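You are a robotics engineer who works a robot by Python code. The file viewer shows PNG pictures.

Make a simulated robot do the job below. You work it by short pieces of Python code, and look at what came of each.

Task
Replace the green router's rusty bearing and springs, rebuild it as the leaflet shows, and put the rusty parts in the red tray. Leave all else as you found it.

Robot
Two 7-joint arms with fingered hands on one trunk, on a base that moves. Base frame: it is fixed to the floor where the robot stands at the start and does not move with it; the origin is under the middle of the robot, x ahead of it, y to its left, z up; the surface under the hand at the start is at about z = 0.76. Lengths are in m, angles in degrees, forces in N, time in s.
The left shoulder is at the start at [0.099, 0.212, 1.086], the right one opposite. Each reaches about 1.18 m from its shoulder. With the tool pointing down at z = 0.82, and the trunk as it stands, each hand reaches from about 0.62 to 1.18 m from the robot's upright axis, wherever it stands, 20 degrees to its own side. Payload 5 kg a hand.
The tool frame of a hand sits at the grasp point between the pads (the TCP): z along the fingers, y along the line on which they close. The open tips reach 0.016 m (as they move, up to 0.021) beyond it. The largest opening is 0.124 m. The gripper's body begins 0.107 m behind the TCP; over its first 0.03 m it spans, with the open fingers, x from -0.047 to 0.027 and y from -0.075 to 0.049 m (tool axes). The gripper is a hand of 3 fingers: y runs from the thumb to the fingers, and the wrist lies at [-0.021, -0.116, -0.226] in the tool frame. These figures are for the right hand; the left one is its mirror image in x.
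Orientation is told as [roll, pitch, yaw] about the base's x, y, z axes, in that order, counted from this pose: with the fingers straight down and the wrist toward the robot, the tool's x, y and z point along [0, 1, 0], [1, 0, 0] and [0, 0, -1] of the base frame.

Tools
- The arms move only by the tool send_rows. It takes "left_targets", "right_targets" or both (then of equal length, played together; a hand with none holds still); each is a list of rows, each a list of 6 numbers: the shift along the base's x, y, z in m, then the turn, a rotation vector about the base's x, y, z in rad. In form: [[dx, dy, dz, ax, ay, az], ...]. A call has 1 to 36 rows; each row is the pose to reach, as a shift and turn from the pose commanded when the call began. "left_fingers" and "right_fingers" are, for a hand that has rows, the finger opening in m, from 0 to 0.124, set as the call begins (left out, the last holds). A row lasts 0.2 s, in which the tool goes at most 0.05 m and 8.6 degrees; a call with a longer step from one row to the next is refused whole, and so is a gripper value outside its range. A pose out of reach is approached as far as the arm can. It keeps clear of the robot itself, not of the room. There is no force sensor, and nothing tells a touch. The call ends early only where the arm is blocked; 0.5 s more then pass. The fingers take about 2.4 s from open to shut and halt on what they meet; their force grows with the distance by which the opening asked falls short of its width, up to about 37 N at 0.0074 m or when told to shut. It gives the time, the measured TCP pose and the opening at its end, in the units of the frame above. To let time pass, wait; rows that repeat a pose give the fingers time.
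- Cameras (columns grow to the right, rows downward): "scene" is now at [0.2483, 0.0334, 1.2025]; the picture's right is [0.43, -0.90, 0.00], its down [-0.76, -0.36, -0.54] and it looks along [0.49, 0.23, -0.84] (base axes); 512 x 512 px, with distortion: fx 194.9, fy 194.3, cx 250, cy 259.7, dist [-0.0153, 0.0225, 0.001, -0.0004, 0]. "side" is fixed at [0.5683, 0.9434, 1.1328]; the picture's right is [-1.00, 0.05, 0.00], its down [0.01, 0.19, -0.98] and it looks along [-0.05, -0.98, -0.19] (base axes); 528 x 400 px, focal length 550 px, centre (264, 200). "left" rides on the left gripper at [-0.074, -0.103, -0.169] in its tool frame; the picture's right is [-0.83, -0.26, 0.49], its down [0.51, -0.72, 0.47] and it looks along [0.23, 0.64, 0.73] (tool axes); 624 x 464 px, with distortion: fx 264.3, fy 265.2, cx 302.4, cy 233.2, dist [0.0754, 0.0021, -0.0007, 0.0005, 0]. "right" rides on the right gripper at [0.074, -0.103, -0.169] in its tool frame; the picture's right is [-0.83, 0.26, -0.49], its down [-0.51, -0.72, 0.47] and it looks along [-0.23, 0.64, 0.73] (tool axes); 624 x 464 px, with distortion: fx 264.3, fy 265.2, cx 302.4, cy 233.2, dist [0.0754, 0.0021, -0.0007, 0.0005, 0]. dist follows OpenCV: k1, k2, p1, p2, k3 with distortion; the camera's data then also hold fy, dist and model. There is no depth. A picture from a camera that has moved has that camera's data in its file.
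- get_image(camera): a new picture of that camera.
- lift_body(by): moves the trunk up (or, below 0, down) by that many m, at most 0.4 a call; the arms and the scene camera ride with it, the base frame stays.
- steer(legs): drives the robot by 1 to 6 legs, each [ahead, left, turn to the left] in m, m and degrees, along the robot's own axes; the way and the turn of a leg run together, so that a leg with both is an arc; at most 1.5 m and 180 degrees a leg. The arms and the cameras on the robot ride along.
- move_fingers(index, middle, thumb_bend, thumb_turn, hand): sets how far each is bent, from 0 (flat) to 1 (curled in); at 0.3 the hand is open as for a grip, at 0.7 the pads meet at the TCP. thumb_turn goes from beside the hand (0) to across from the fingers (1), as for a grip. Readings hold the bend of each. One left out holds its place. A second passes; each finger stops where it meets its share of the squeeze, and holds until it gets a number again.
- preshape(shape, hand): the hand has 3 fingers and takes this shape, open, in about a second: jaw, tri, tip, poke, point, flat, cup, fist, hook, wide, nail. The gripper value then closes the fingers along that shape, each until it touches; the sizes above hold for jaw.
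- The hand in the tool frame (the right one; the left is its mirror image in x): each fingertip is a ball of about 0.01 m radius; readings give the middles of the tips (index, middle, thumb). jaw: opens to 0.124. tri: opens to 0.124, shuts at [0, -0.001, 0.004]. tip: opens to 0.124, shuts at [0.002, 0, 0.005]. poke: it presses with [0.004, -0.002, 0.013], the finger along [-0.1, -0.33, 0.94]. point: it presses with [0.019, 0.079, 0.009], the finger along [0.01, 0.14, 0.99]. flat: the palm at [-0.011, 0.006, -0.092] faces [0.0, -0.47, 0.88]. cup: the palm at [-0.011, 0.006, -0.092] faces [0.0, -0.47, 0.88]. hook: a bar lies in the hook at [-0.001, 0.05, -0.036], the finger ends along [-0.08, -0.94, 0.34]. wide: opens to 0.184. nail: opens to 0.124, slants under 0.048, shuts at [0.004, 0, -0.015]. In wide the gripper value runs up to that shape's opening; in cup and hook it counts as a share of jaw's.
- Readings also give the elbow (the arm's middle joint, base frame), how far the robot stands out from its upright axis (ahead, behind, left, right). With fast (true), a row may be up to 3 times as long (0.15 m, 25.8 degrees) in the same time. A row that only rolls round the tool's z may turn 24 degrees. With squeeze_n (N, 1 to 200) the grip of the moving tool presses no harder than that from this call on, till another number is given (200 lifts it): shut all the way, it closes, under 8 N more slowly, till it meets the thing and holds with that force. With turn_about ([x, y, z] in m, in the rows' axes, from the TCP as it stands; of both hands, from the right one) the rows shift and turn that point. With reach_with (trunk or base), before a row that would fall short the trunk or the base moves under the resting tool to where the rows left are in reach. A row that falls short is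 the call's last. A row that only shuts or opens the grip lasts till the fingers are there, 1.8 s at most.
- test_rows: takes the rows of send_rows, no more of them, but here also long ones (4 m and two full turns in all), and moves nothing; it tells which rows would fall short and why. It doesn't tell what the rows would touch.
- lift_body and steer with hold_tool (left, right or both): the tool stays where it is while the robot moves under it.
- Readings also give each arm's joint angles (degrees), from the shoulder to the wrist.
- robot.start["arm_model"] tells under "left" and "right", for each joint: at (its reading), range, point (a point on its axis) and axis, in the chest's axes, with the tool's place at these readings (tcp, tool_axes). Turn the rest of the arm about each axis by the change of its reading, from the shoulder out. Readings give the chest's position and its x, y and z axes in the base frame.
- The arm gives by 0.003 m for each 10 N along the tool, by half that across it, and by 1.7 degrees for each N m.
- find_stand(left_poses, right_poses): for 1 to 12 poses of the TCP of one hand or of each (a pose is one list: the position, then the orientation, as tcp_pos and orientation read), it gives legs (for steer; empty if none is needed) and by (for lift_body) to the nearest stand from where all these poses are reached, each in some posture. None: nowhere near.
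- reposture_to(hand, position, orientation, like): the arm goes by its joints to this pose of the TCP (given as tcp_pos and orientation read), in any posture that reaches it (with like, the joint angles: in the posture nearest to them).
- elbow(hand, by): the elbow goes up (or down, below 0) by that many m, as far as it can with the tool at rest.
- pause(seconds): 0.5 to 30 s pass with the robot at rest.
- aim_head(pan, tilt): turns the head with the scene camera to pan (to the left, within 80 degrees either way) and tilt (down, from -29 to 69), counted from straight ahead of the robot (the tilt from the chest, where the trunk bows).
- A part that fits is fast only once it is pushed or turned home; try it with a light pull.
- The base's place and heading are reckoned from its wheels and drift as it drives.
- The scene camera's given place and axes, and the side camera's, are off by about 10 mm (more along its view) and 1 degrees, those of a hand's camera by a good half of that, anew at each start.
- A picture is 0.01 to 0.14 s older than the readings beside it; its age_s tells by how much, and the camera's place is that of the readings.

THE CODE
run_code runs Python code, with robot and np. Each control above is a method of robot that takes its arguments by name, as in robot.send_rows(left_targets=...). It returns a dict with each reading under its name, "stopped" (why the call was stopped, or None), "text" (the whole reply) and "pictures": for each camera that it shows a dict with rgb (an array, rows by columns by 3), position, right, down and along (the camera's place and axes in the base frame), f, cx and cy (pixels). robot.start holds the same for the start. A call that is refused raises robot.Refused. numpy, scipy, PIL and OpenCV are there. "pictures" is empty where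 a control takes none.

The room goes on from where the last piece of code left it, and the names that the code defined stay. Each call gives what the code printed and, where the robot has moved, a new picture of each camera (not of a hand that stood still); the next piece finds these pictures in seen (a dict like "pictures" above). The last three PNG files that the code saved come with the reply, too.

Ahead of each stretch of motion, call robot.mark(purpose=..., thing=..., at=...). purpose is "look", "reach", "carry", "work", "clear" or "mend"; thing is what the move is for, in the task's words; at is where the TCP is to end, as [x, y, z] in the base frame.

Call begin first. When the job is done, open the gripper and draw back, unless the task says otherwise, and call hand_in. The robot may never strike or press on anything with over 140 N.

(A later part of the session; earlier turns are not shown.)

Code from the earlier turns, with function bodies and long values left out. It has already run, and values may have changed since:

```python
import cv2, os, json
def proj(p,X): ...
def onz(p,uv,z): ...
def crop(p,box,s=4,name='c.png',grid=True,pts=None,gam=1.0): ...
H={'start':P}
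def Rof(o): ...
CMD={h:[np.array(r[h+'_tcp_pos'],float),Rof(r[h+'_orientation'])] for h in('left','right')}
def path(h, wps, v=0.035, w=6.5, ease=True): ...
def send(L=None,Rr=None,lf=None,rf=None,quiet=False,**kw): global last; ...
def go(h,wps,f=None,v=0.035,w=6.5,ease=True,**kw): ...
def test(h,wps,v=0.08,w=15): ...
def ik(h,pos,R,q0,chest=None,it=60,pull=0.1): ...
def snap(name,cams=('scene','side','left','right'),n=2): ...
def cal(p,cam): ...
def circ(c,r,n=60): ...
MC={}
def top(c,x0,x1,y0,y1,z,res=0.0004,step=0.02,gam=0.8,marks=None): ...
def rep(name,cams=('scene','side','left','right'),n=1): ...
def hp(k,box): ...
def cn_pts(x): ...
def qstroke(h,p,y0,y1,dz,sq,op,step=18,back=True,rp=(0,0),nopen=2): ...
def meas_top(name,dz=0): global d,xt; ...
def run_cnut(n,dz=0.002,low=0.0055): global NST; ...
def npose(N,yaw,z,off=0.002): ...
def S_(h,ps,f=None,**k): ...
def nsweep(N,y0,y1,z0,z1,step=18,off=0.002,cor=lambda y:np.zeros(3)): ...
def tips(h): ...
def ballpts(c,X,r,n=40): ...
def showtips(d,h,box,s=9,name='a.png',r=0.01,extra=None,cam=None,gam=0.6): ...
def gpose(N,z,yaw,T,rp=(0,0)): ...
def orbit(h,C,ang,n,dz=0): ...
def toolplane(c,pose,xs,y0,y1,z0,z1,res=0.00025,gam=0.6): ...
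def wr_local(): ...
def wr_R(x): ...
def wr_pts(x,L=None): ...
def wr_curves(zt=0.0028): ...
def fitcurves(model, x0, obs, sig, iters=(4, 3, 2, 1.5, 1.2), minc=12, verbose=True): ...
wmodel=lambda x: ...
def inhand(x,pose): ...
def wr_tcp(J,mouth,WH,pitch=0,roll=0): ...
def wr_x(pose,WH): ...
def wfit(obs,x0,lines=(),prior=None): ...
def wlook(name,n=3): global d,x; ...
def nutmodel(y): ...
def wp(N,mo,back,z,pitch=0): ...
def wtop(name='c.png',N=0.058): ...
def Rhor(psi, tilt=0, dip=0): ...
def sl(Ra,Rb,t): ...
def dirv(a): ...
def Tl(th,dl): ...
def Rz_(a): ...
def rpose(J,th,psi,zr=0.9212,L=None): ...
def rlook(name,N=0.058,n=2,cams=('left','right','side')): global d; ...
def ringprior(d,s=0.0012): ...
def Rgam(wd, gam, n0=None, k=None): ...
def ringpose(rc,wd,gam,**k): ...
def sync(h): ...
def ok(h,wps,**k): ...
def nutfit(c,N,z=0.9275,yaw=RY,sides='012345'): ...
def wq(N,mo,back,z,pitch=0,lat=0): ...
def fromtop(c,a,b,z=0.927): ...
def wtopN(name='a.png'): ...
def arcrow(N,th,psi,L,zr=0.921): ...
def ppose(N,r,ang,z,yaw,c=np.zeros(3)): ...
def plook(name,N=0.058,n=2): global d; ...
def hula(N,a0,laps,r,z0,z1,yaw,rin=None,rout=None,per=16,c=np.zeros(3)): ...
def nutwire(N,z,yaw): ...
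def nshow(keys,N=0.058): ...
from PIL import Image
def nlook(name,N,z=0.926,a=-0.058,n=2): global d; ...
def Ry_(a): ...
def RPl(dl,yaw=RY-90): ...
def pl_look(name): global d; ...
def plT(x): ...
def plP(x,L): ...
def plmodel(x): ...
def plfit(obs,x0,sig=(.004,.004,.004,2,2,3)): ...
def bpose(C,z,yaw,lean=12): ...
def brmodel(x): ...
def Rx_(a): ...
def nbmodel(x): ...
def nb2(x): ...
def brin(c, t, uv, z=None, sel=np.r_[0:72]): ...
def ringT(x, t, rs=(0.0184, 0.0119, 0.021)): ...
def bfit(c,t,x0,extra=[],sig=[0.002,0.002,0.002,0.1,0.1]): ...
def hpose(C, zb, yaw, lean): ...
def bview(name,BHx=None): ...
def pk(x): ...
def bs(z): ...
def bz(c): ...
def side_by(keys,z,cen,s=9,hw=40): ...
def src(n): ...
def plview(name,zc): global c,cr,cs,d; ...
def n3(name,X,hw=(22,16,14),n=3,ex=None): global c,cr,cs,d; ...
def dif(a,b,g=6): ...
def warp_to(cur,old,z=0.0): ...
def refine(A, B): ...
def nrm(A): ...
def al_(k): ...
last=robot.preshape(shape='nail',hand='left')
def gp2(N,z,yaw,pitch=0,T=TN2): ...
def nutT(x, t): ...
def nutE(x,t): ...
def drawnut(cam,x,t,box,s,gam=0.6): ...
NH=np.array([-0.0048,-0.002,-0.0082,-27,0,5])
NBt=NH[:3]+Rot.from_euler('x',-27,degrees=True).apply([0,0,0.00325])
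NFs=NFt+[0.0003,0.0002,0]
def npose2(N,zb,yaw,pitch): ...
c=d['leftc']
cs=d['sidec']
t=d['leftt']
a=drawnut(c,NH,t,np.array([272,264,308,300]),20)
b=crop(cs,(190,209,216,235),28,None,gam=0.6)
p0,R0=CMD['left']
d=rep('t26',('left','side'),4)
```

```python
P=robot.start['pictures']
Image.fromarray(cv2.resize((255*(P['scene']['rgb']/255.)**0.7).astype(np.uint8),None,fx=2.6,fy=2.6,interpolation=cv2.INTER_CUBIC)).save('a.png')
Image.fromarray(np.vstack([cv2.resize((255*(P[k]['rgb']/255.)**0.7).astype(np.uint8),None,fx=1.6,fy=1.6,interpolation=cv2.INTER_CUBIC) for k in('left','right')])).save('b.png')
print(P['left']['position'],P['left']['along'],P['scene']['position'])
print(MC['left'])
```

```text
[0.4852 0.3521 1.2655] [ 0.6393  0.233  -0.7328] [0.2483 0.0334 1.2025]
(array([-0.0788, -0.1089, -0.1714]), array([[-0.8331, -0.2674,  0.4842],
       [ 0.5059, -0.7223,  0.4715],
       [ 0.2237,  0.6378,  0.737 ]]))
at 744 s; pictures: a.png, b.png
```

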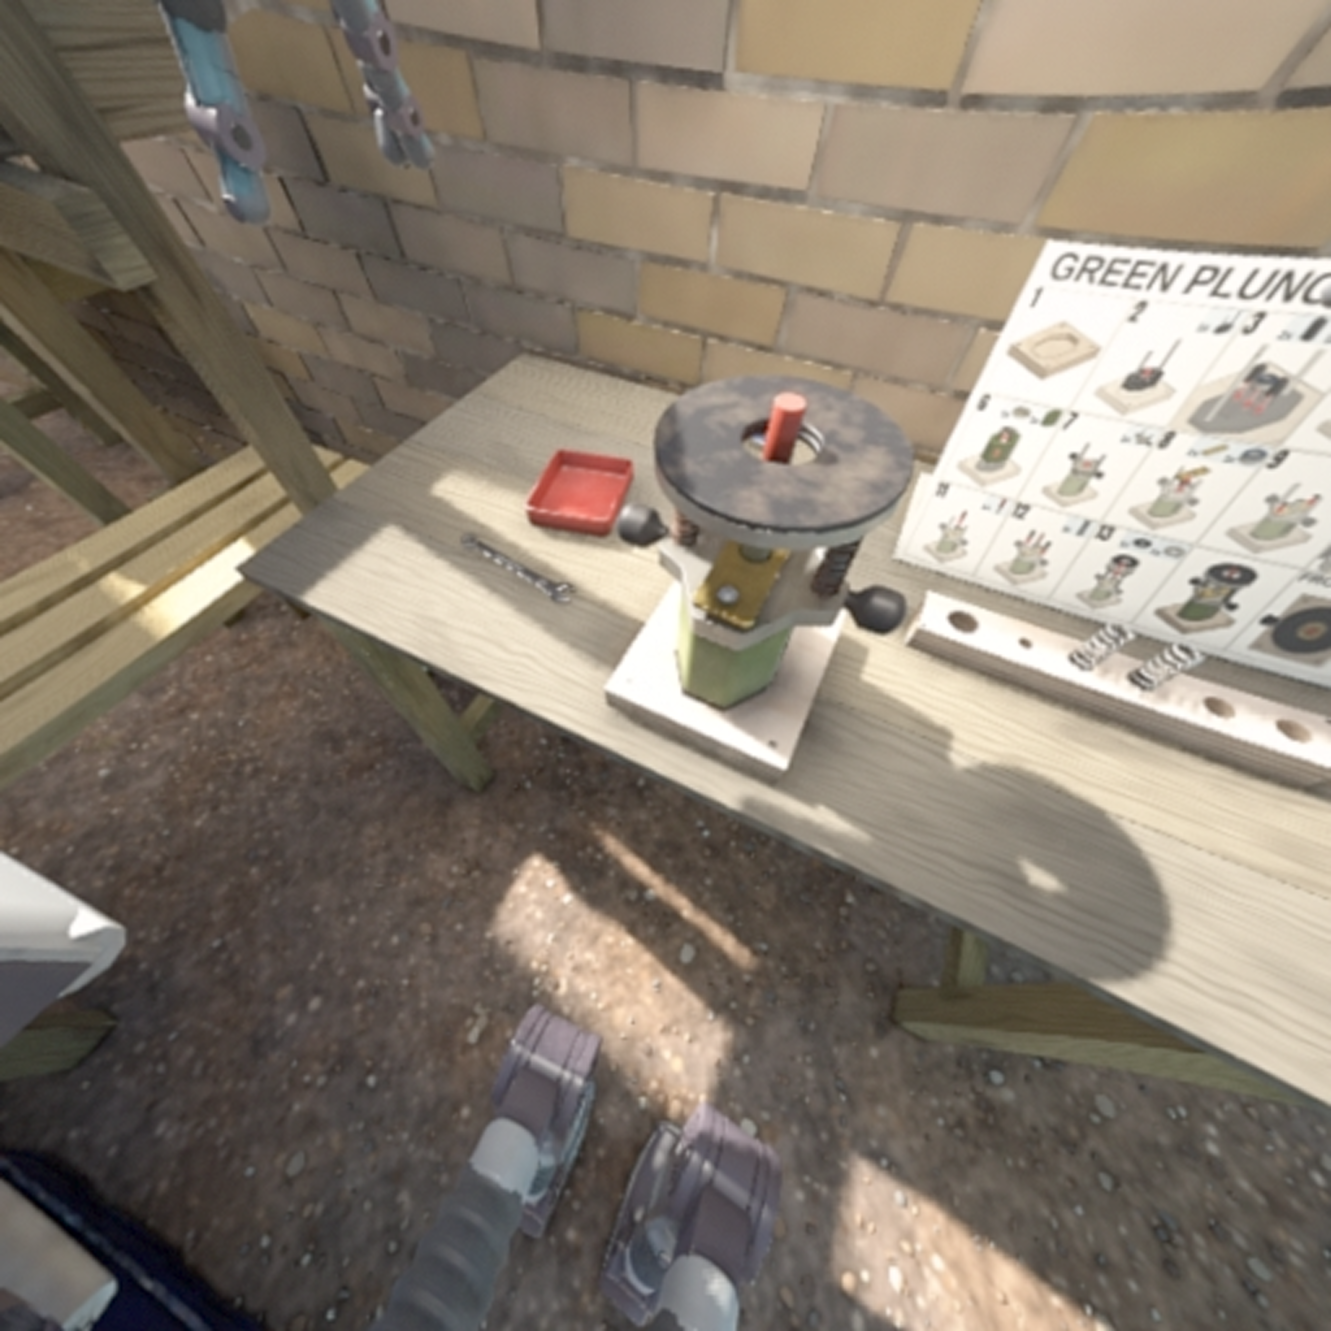

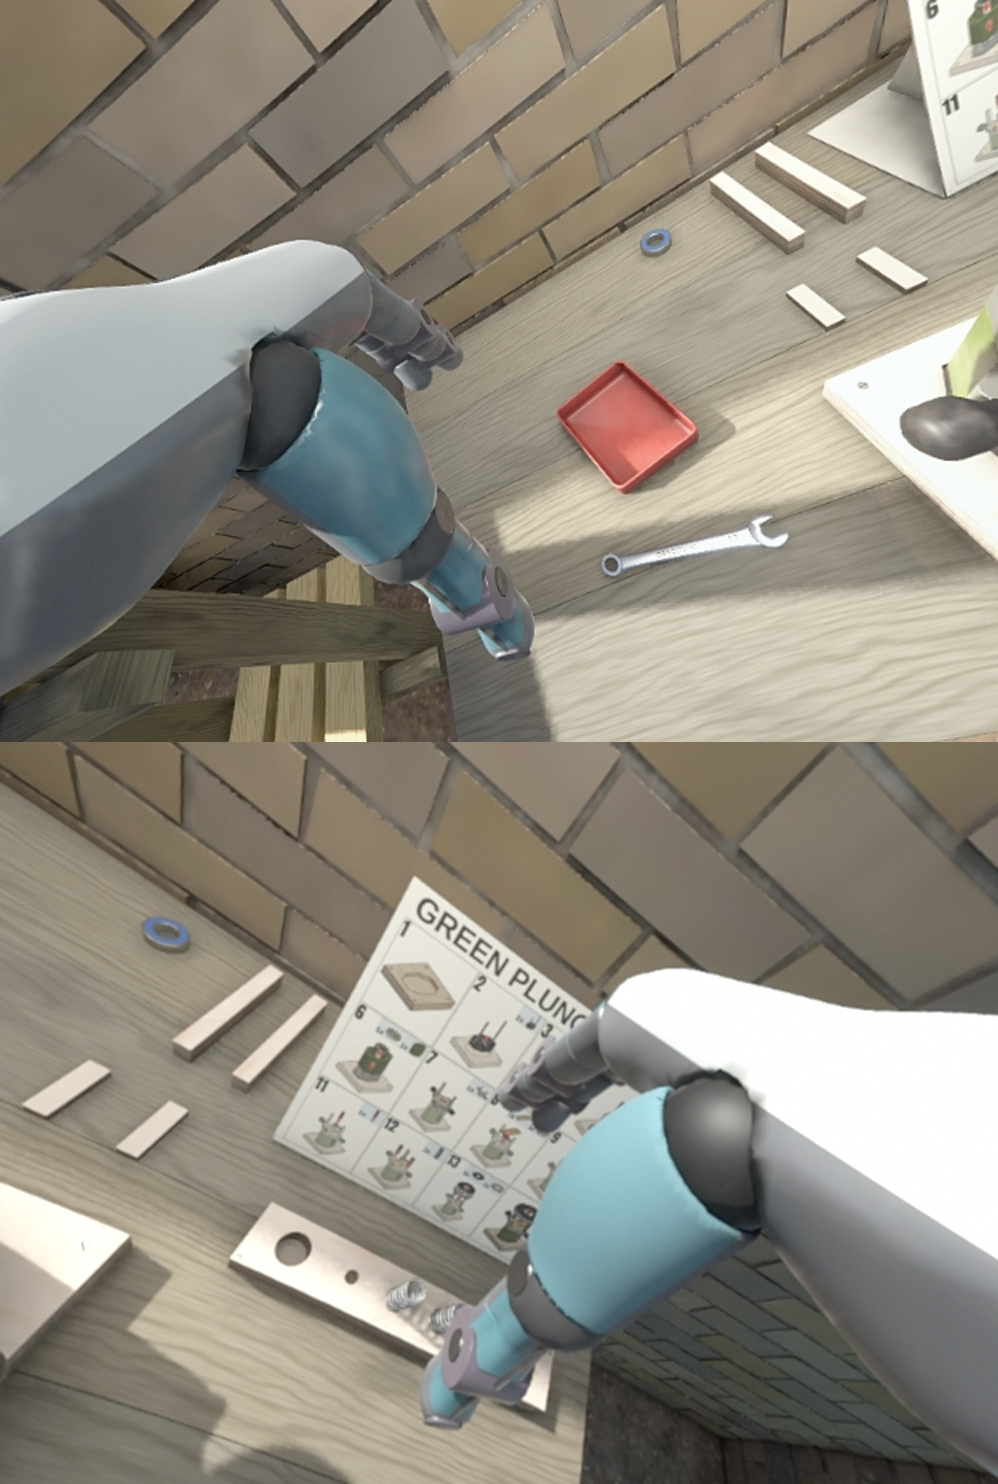

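```python
def campose(p,R,h='left'):
    c0=dict(H['t26']['leftc']);c0['position']=p+R@MC[h][0];c0['R']=MC[h][1]@R.T;c0['right'],c0['down'],c0['along']=c0['R'];c0.pop('g',None);return c0
wA=[(np.array([0.615,0.17,1.045]),Rof([0,0,-48])@Rx_(12)),(np.array([0.45,0.36,1.02]),Rof([0,0,-25])@Rx_(12)),(np.array([0.27,0.48,0.92]),Rof([0,0,5])@Rx_(12)),(np.array([0.24,0.50,0.62]),Rof([0,0,15])@Rx_(10)),(np.array([0.24,0.46,0.40]),Rof([0,0,10])@Rx_(8))]
print(test('left',wA))
q=np.array(last['left_joint angles'])
for p,R in path('left',wA,v=0.06,w=10)[::2]:
    q,e,m,pts=ik('left',p,R,q,it=30);print(p.round(2),round(e,4),round(m),'elbow',pts[3].round(2),'wrist',pts[5].round(2))
cc=campose(*wA[-1][:2]);print(cc['position'],onz(cc,np.array([[320,5],[620,5],[620,230],[620,460],[320,460],[320,230],[10,5],[10,140.]]),0).round(2))
```

```text
every row is in reach
left fingertips at the last pose, as now bent (base frame): [[0.264, 0.459, 0.411], [0.242, 0.472, 0.457], [0.222, 0.454, 0.419]]
[0.63 0.12 1.  ] 0.0 30 elbow [0.34 0.51 1.1 ] wrist [0.6  0.18 1.24]
[0.6  0.19 1.04] 0.0 29 elbow [0.29 0.57 1.14] wrist [0.57 0.25 1.29]
[0.52 0.28 1.03] 0.0 22 elbow [0.19 0.64 1.16] wrist [0.48 0.33 1.28]
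[0.45 0.36 1.02] 0.0 14 elbow [0.05 0.69 1.22] wrist [0.39 0.41 1.26]
[0.36 0.42 0.97] 0.0 5 elbow [-0.07  0.68  1.3 ] wrist [0.3  0.45 1.21]
[0.27 0.48 0.92] 0.0 1 elbow [-0.16  0.65  1.37] wrist [0.2  0.5  1.17]
[0.26 0.49 0.81] 0.0 6 elbow [-0.12  0.67  1.32] wrist [0.19 0.5  1.05]
[0.25 0.5  0.69] 0.0 14 elbow [-0.06  0.69  1.26] wrist [0.17 0.5  0.93]
[0.24 0.49 0.57] 0.0 26 elbow [0.01 0.69 1.19] wrist [0.16 0.49 0.82]
[0.24 0.47 0.46] 0.0 39 elbow [0.06 0.66 1.09] wrist [0.16 0.48 0.7 ]
[0.24 0.46 0.4 ] 0.0 48 elbow [0.06 0.64 1.04] wrist [0.15 0.47 0.64]
[0.171  0.3679 0.5849] [[ 1.42  0.33  0.  ]
 [ 0.71 -0.15  0.  ]
 [ 0.3   0.07  0.  ]
 [ 0.04  0.24  0.  ]
 [ 0.05  0.65  0.  ]
 [ 0.5   0.54  0.  ]
 [ 7.73  5.53  0.  ]
 [ 2.37  2.91  0.  ]]
at 744 s; pictures: scene, side
```

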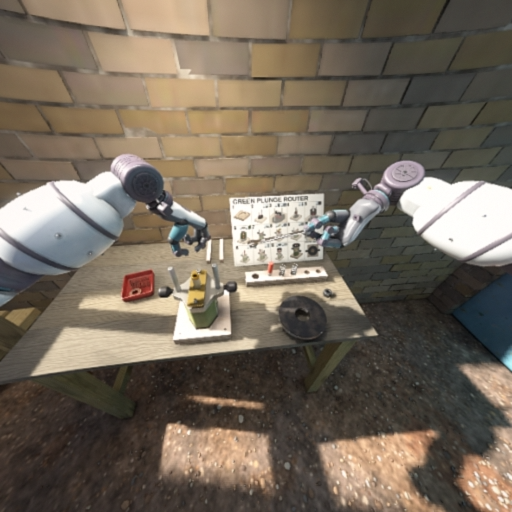

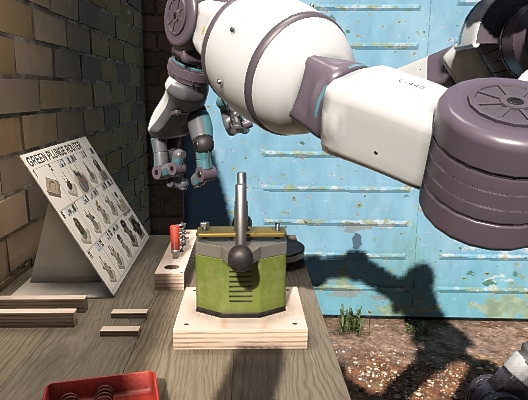

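```python
wA=[(np.array([0.615,0.17,1.045]),Rof([0,0,-48])@Rx_(12)),(np.array([0.48,0.36,1.0]),Rof([0,0,-42])@Rx_(12)),(np.array([0.32,0.50,0.85]),Rof([0,0,-25])@Rx_(8)),(np.array([0.27,0.56,0.68]),Rof([0,0,12])@Rx_(5)),(np.array([0.25,0.66,0.50]),Rof([0,0,52])@Rx_(3))]
cc=campose(*wA[-1][:2]);print(cc['position'],onz(cc,np.array([[320,5],[620,5],[620,230],[620,460],[320,460],[320,230]]),0).round(2))
q=np.array(last['left_joint angles'])
for p,R in path('left',wA,v=0.06,w=10)[::2]:
    q,e,m,pts=ik('left',p,R,q,it=30);print(p.round(2),round(e,4),round(m),'elbow',pts[3].round(2),'wrist',pts[5].round(2))
if ok('left',wA):
    robot.mark(purpose='look',thing='dropped stud nut',at=[0.25,0.66,0.50])
    go('left',wA,v=0.045,w=7)
    d=snap('u0',('left','scene'),4);c=d['leftc']=cal(d['left'],'left')
    Image.fromarray(cv2.resize((255*(c['rgb']/255.)**0.7).astype(np.uint8),None,fx=2.6,fy=2.6,interpolation=cv2.INTER_CUBIC)).save('a.png')
```

```text
[0.2507 0.5329 0.6768] [[ 1.65  1.73  0.  ]
 [ 1.22  0.56  0.  ]
 [ 0.63  0.43  0.  ]
 [ 0.27  0.37  0.  ]
 [-0.03  0.73  0.  ]
 [ 0.45  1.01  0.  ]]
[0.63 0.12 1.  ] 0.0 30 elbow [0.34 0.51 1.1 ] wrist [0.6  0.18 1.24]
[0.6  0.19 1.04] 0.0 30 elbow [0.3  0.57 1.14] wrist [0.57 0.25 1.28]
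[0.53 0.28 1.02] 0.0 26 elbow [0.19 0.64 1.16] wrist [0.5  0.35 1.26]
[0.47 0.37 0.99] 0.0 20 elbow [0.07 0.68 1.21] wrist [0.43 0.43 1.23]
[0.4  0.43 0.92] 0.0 15 elbow [-0.04  0.69  1.28] wrist [0.34 0.49 1.16]
[0.32 0.5  0.85] 0.0 14 elbow [-0.09  0.67  1.34] wrist [0.26 0.55 1.09]
[0.3  0.53 0.77] 0.0 17 elbow [-0.09  0.68  1.3 ] wrist [0.21 0.56 1.  ]
[0.27 0.56 0.68] 0.0 22 elbow [-0.08  0.69  1.25] wrist [0.17 0.56 0.91]
[0.26 0.61 0.59] 0.0 27 elbow [-0.01  0.69  1.21] wrist [0.16 0.57 0.82]
[0.25 0.65 0.52] 0.0 30 elbow [0.03 0.68 1.16] wrist [0.17 0.59 0.75]
t 749.7 stopped None
left [0.249, 0.6601, 0.5005] [0.0, 3.0, 52.3] w 0.0217 err mm [-1.   0.1  0.5] deg [-0.   0.   0.3] 
   tips [[-0.0054, 0.0214, -0.013], [0.0118, -0.0039, -0.0565], [-0.0031, -0.0222, -0.0158]] q [74.0, 81.4, -119.7, 98.6, -4.3, -43.0, 146.5]
at 750 s; pictures: scene, left, side, a.png
```

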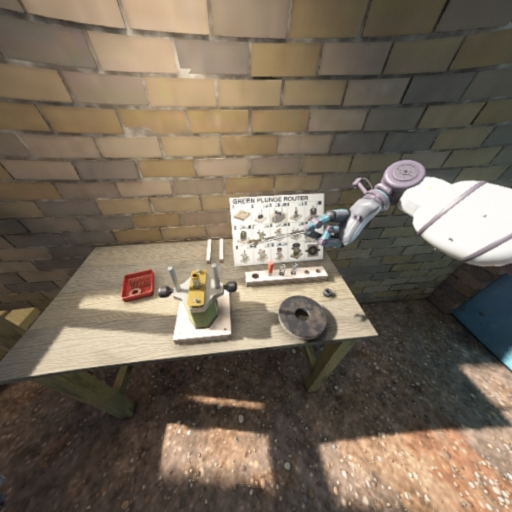

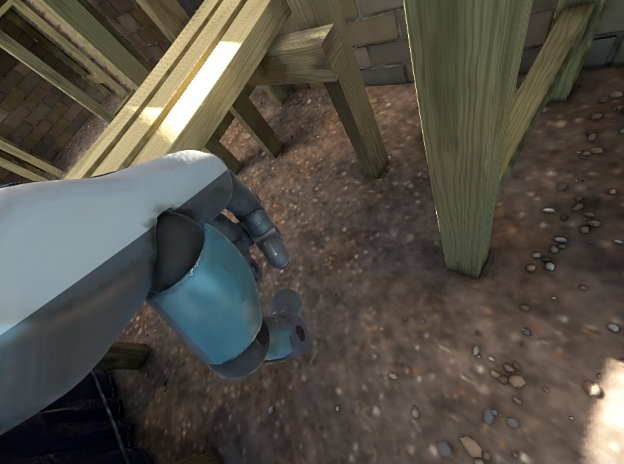

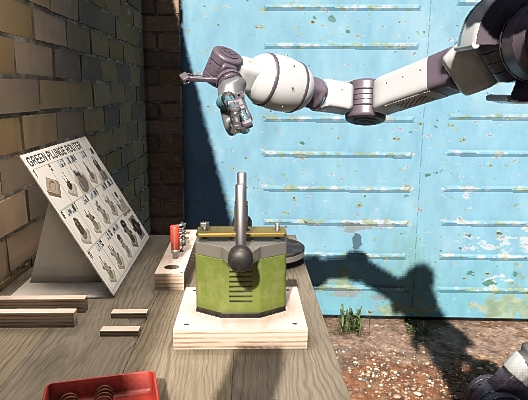

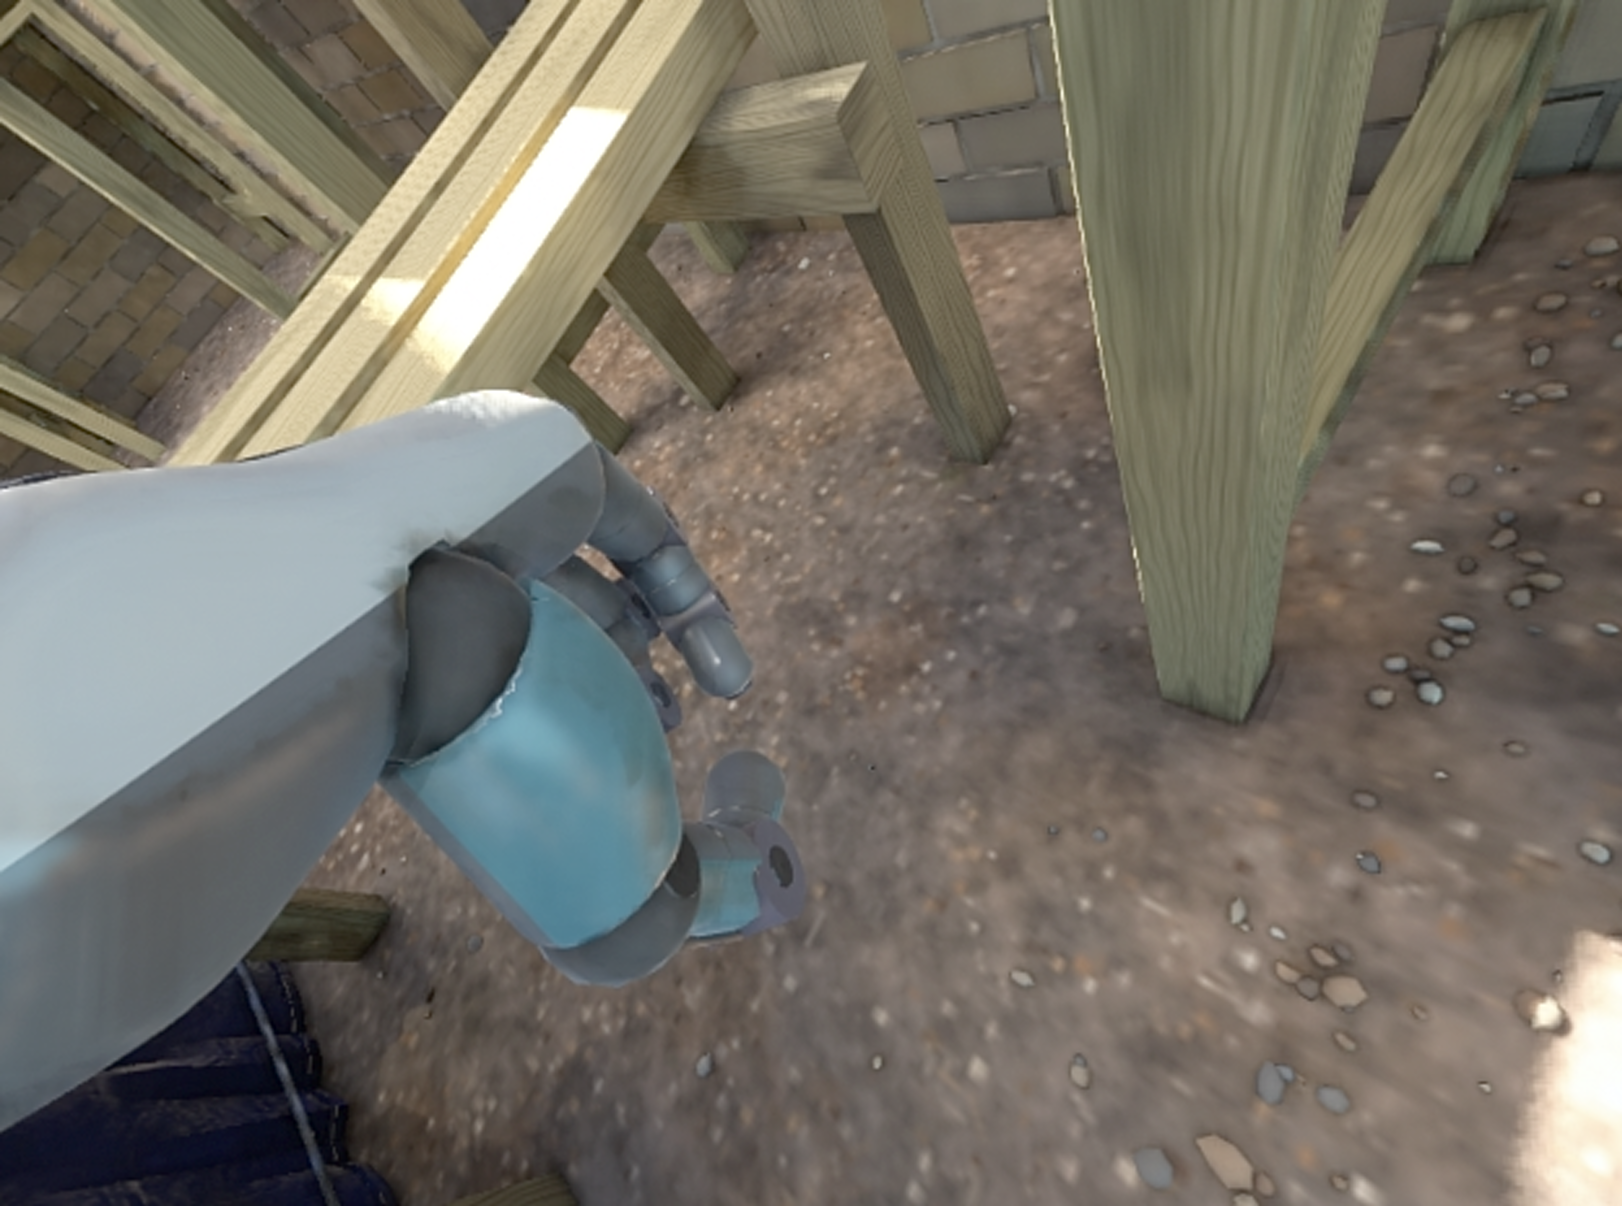

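```python
def cands(c,uvs,hw=9,s=13,name='a.png',gam=0.6):
    T=[]
    for u,v in uvs:
        X=onz(c,np.array([[u,v]],float),0.003)[0];dist=np.linalg.norm(X-c['position'])
        ring_=circ(X,0.0075,12)
        t=crop(c,(u-hw,v-hw,u+hw,v+hw),s,None,gam=gam,grid=False,pts=proj(c,ring_));t=np.pad(t,((0,2*hw*s),(0,2*hw*s),(0,0)))[:2*hw*s,:2*hw*s].copy()
        cv2.putText(t,'%.2f %.2f'%(X[0],X[1]),(4,14),0,0.5,(255,255,0),1);T.append(t)
    while len(T)%7: T.append(T[0]*0)
    Image.fromarray(np.vstack([np.hstack(T[i:i+7]) for i in range(0,len(T),7)])).save(name)
cands(c,[(422.7,320.4),(405,319),(579,199),(389,158),(526,331.5),(270.8,410),(309,101),(564,217),(577,180),(554,298),(491,358),(337,408),(571,418),(182,362)])
Image.fromarray(top(c,-0.1,1.05,0.2,1.7,0,res=0.001,step=0.1,gam=0.7)).save('b.png')
```

```text
at 750 s; pictures: a.png, b.png
```

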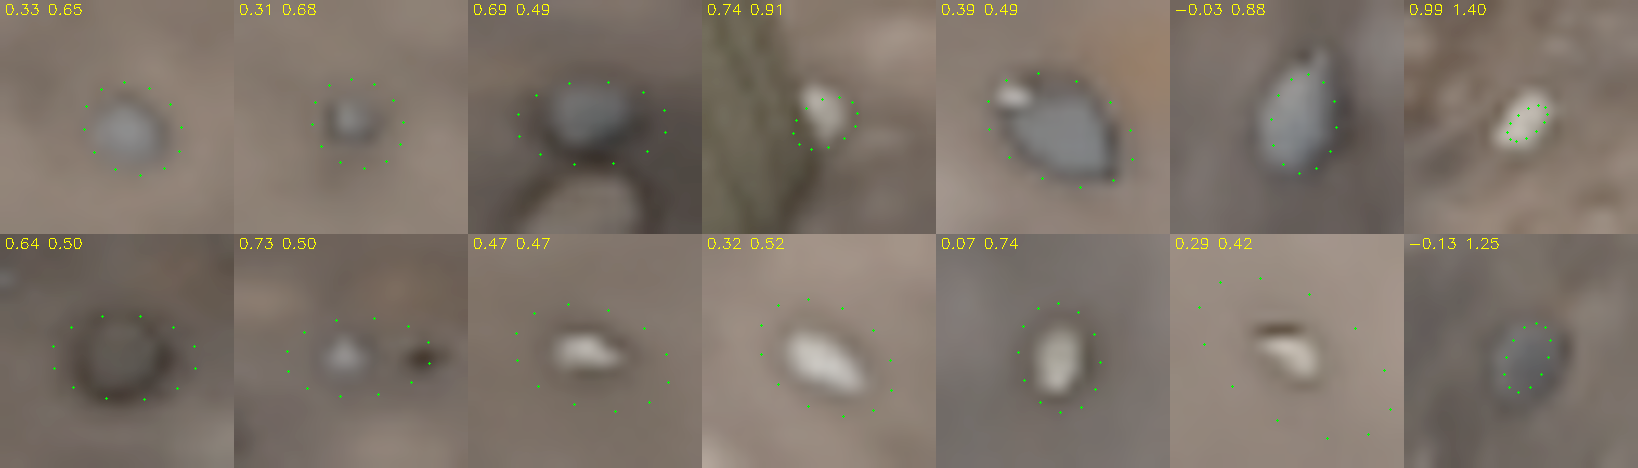

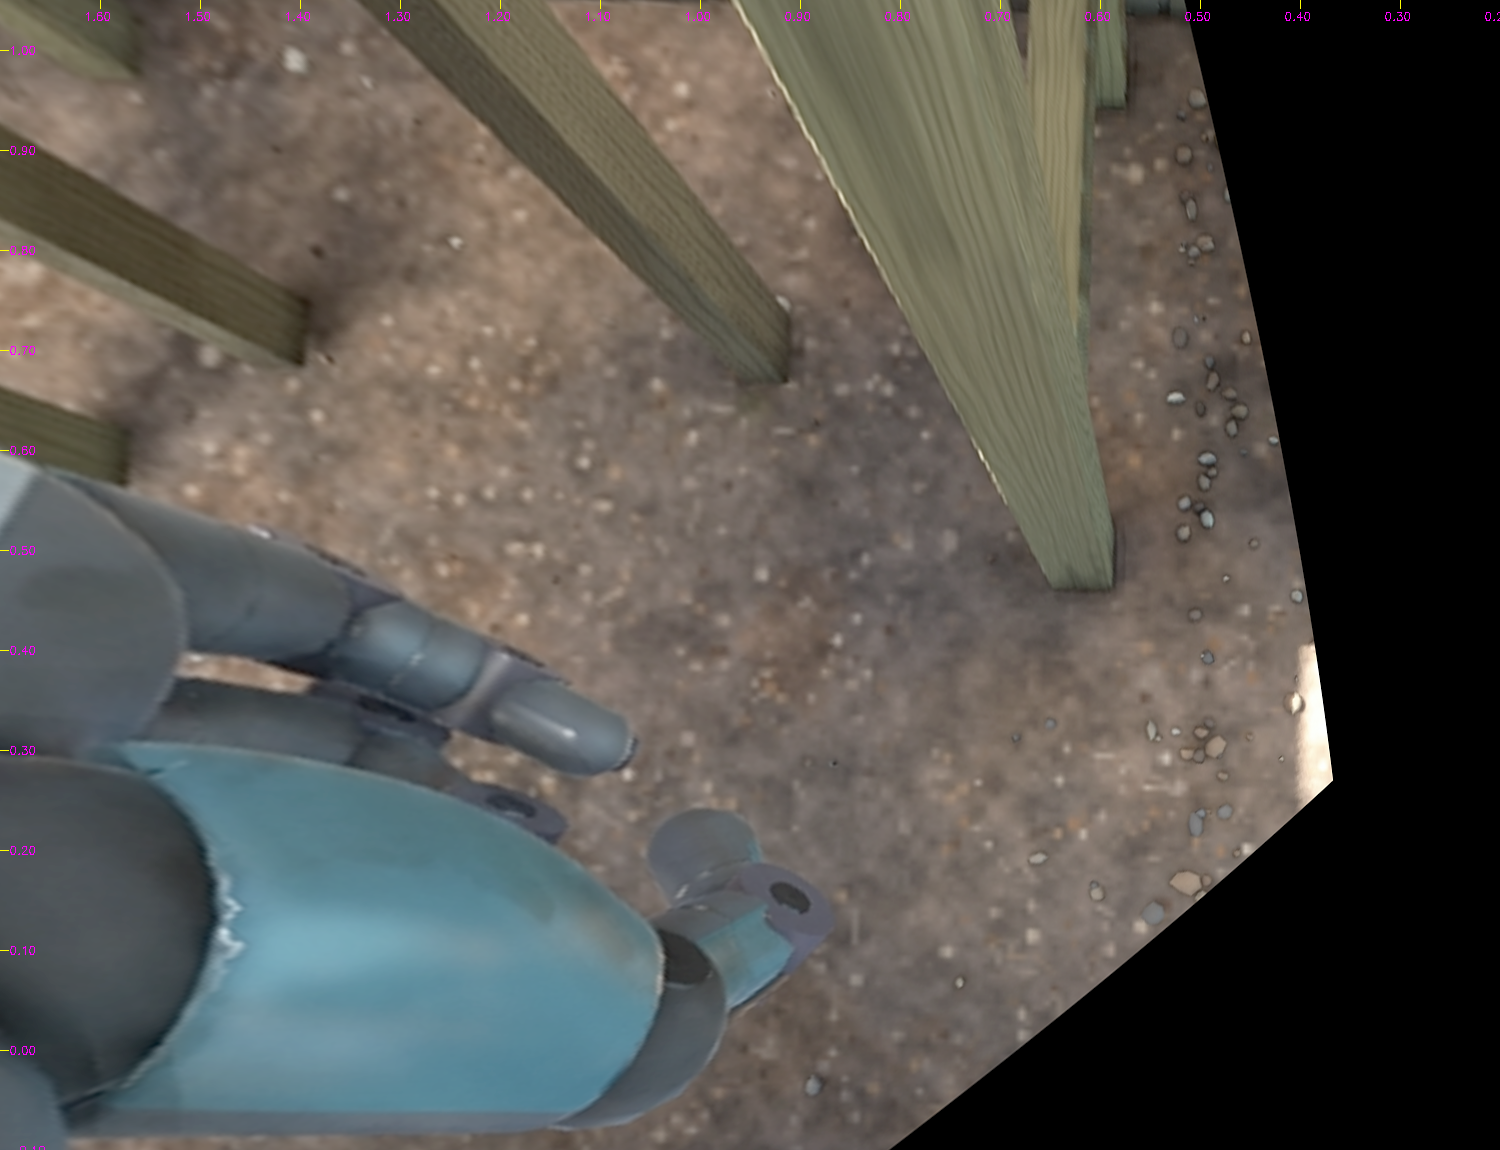

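```python
wB=[(np.array([0.26,0.55,0.42]),Rof([0,0,35])@Rx_(3)),(np.array([0.33,0.40,0.34]),Rof([0,0,18])@Rx_(0))]
cc=campose(*wB[-1][:2]);print(cc['position'],onz(cc,np.array([[320,5],[620,5],[620,230],[620,460],[320,460],[320,230]]),0).round(2))
def chk(wps,h='left',st=2):
    q=np.array(last[h+'_joint angles'])
    for p,R in (path(h,wps,v=0.06,w=10))[::-st][::-1]:
        q,e,m,pts=ik(h,p,R,q,it=30);print(p.round(2),round(e,4),round(m),'elbow',pts[3].round(2),'wrist',pts[5].round(2))
chk(wB)
if ok('left',wB):
    robot.mark(purpose='look',thing='dropped stud nut',at=[0.33,0.40,0.34])
    go('left',wB,v=0.045,w=7)
    d=snap('u1',('left',),4);c=d['leftc']=cal(d['left'],'left')
    Image.fromarray(cv2.resize((255*(c['rgb']/255.)**0.7).astype(np.uint8),None,fx=2.6,fy=2.6,interpolation=cv2.INTER_CUBIC)).save('a.png')
    Image.fromarray(top(c,0.1,1.06,-0.2,1.0,0,res=0.00075,step=0.1,gam=0.7)).save('b.png')
```

```text
[0.2508 0.2914 0.5114] [[ 1.89  0.48  0.  ]
 [ 0.93 -0.12  0.  ]
 [ 0.47  0.07  0.  ]
 [ 0.22  0.19  0.  ]
 [ 0.18  0.54  0.  ]
 [ 0.62  0.52  0.  ]]
[0.25 0.62 0.47] 0.0 28 elbow [0.05 0.67 1.11] wrist [0.17 0.56 0.7 ]
[0.27 0.53 0.41] 0.0 33 elbow [0.07 0.64 1.04] wrist [0.17 0.49 0.64]
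[0.31 0.44 0.36] 0.0 42 elbow [0.08 0.61 0.98] wrist [0.2  0.42 0.59]
[0.33 0.4  0.34] 0.0 47 elbow [0.08 0.58 0.94] wrist [0.21 0.38 0.57]
t 752.1 stopped None
left [0.3309, 0.3986, 0.3394] [0.3, 0.0, 18.1] w 0.0217 err mm [ 0.9 -1.4 -0.6] deg [0.3 0.1 0.1] 
   tips [[-0.0054, 0.0214, -0.013], [0.0118, -0.0039, -0.0565], [-0.0031, -0.0222, -0.0158]] q [65.8, 51.3, -119.4, 85.3, -21.5, -49.9, 141.3]
at 752 s; pictures: scene, left, side, a.png, b.png
```

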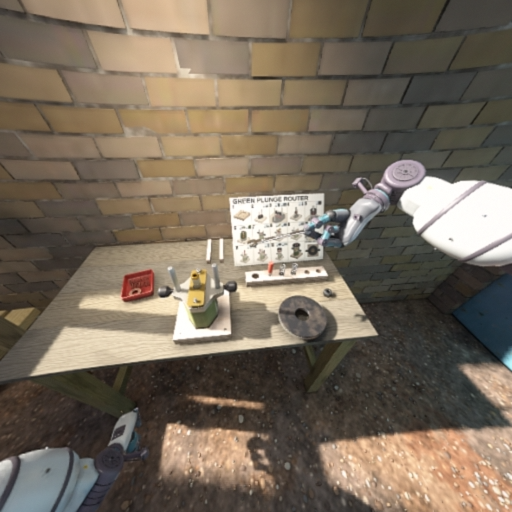

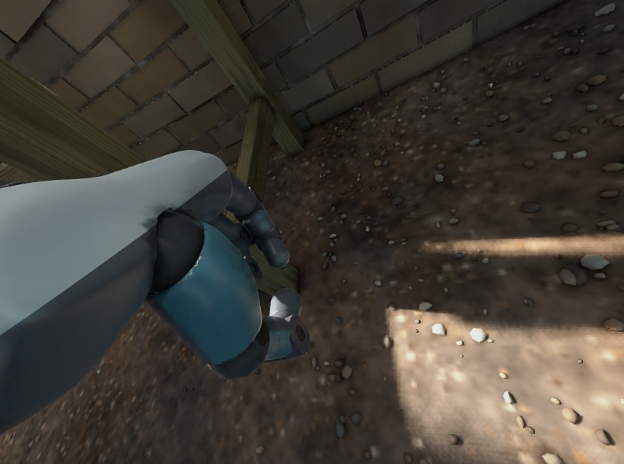

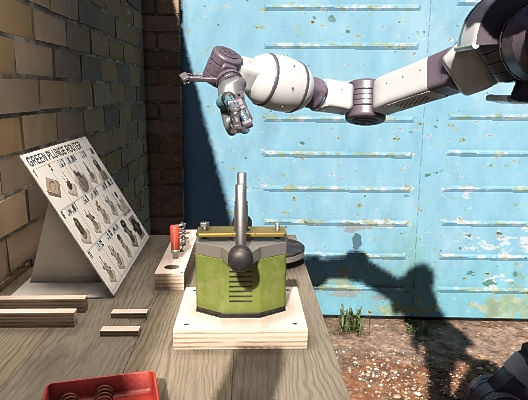

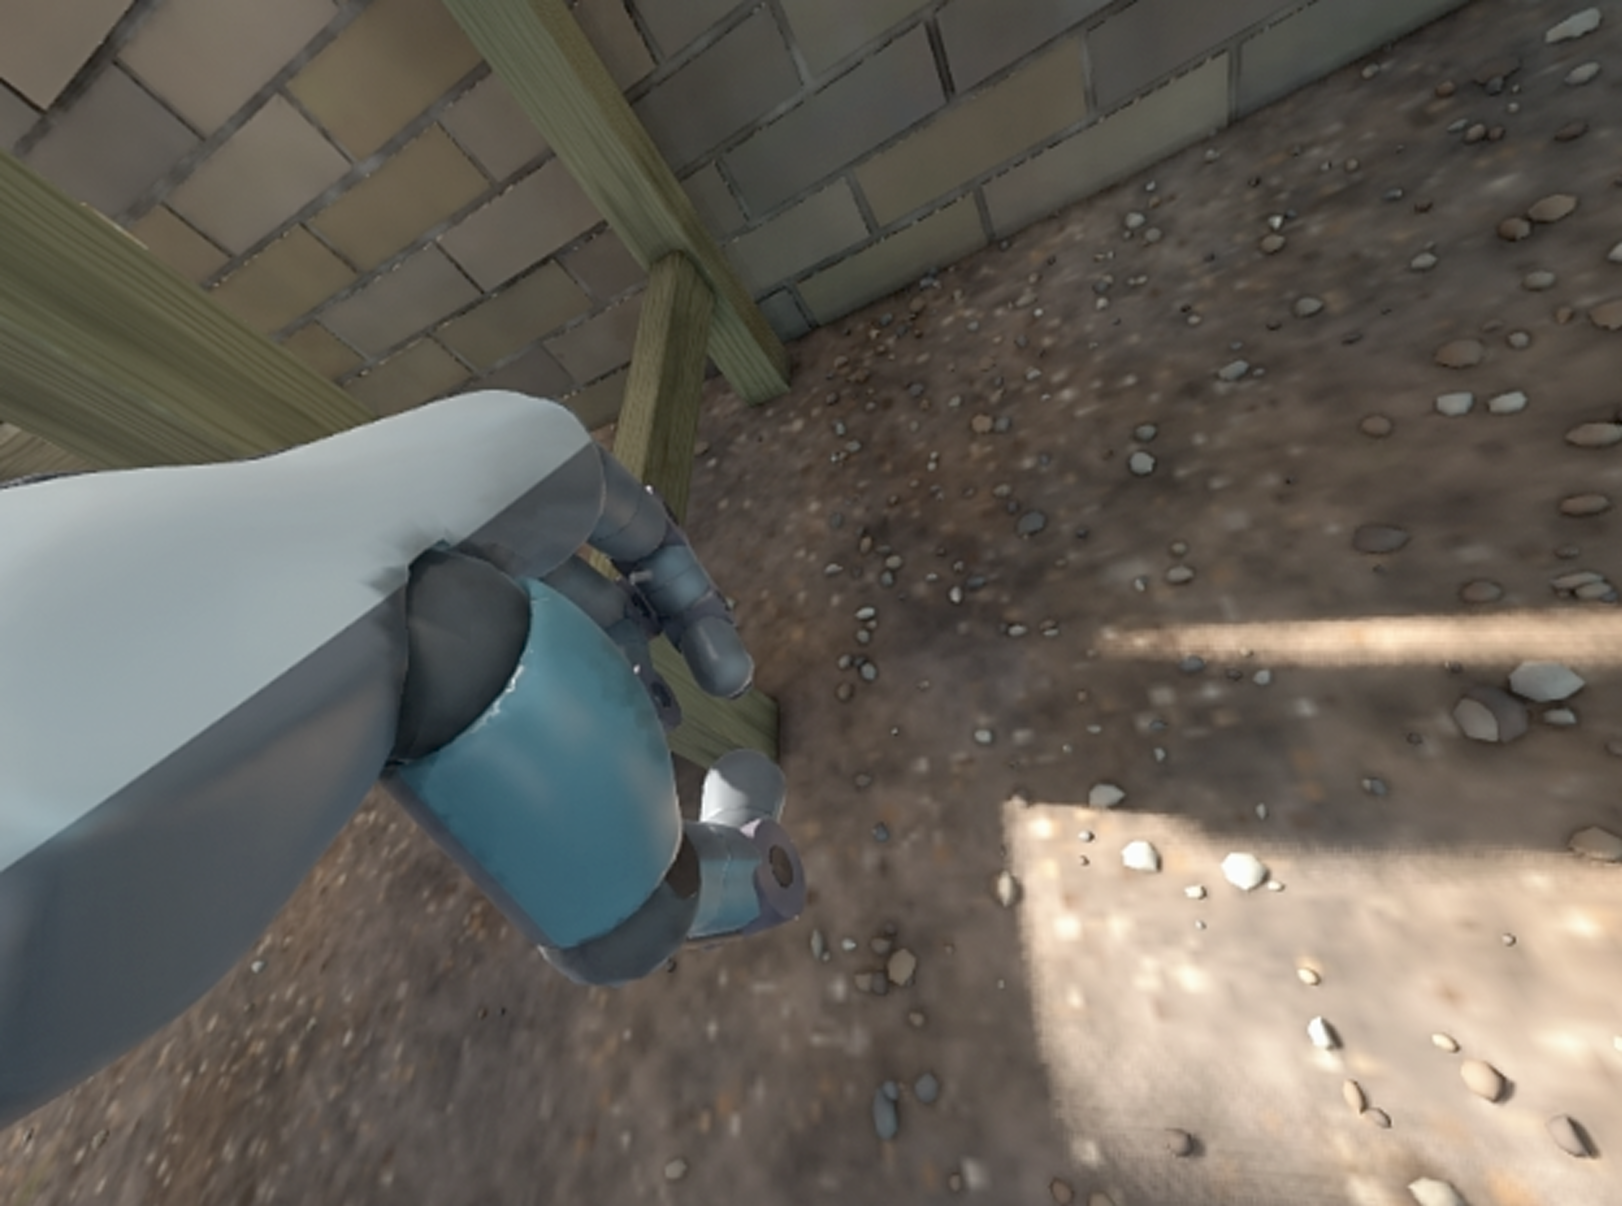

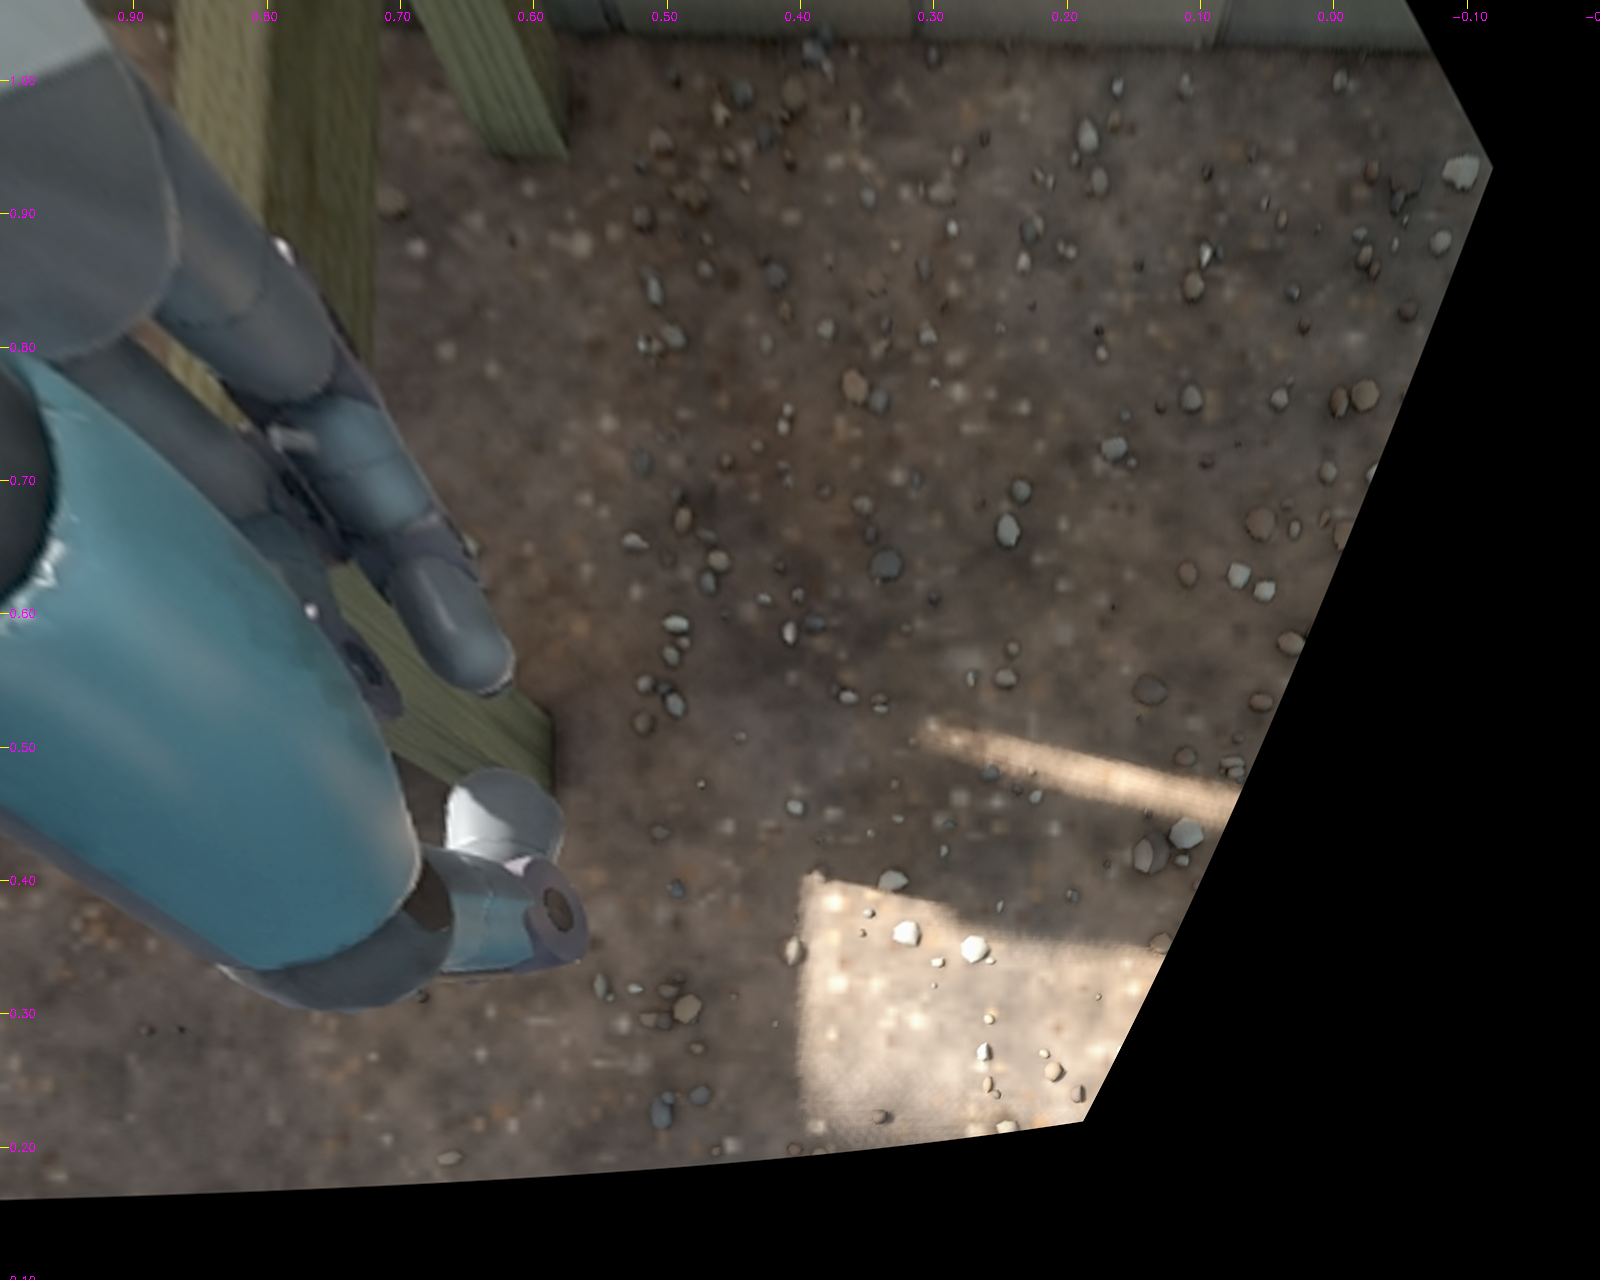

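```python
import inspect
print(H['u1'].keys())
from PIL import Image
im=H['u1']['left']['rgb']
Image.fromarray(im).resize((624*2,464*2),Image.LANCZOS).save('u1.png')
```

```text
dict_keys(['left', 'r', 'cmd', 'leftc'])
at 752 s; pictures: u1.png
```

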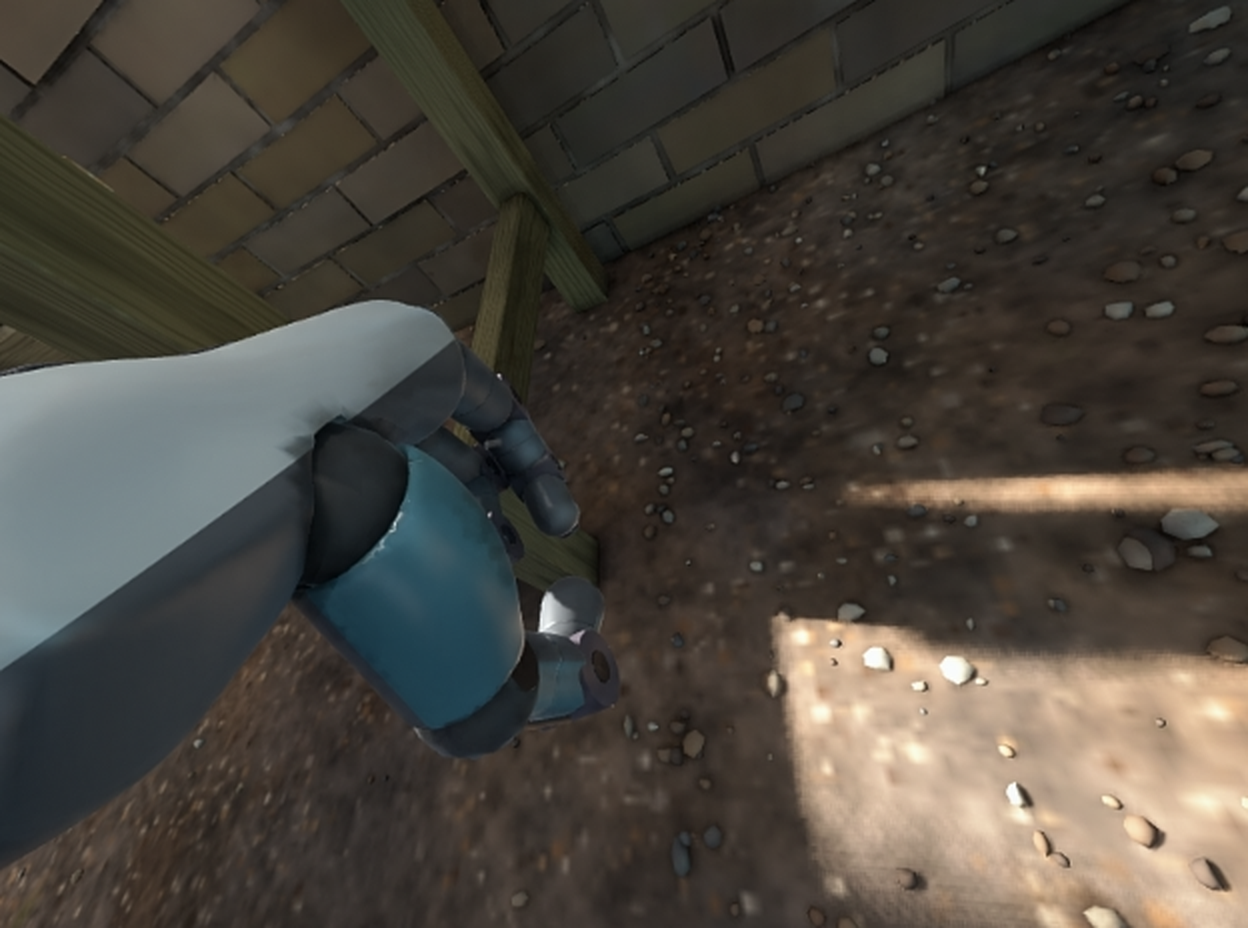

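```python
d=snap('u1b',('left',),n=8);c=cal(d['left'],'left');d['leftc']=c
uv=[(527.7,302.3),(491,85),(403.5,241.5),(391,242),(323,165),(358,109),(580,361),(339,319.5),(485,261),(459,255),(378,283),(331,300),(333,237),(334,258),(343,215),(436,85),(568,50),(352,392),(259,450),(453,220),(440,165),(584,130),(485,311),(446,290),(417,321),(459,343),(339,362),(314,364)]
cands(c,uv,name='a.png')
```

```text
at 752 s; pictures: a.png
```

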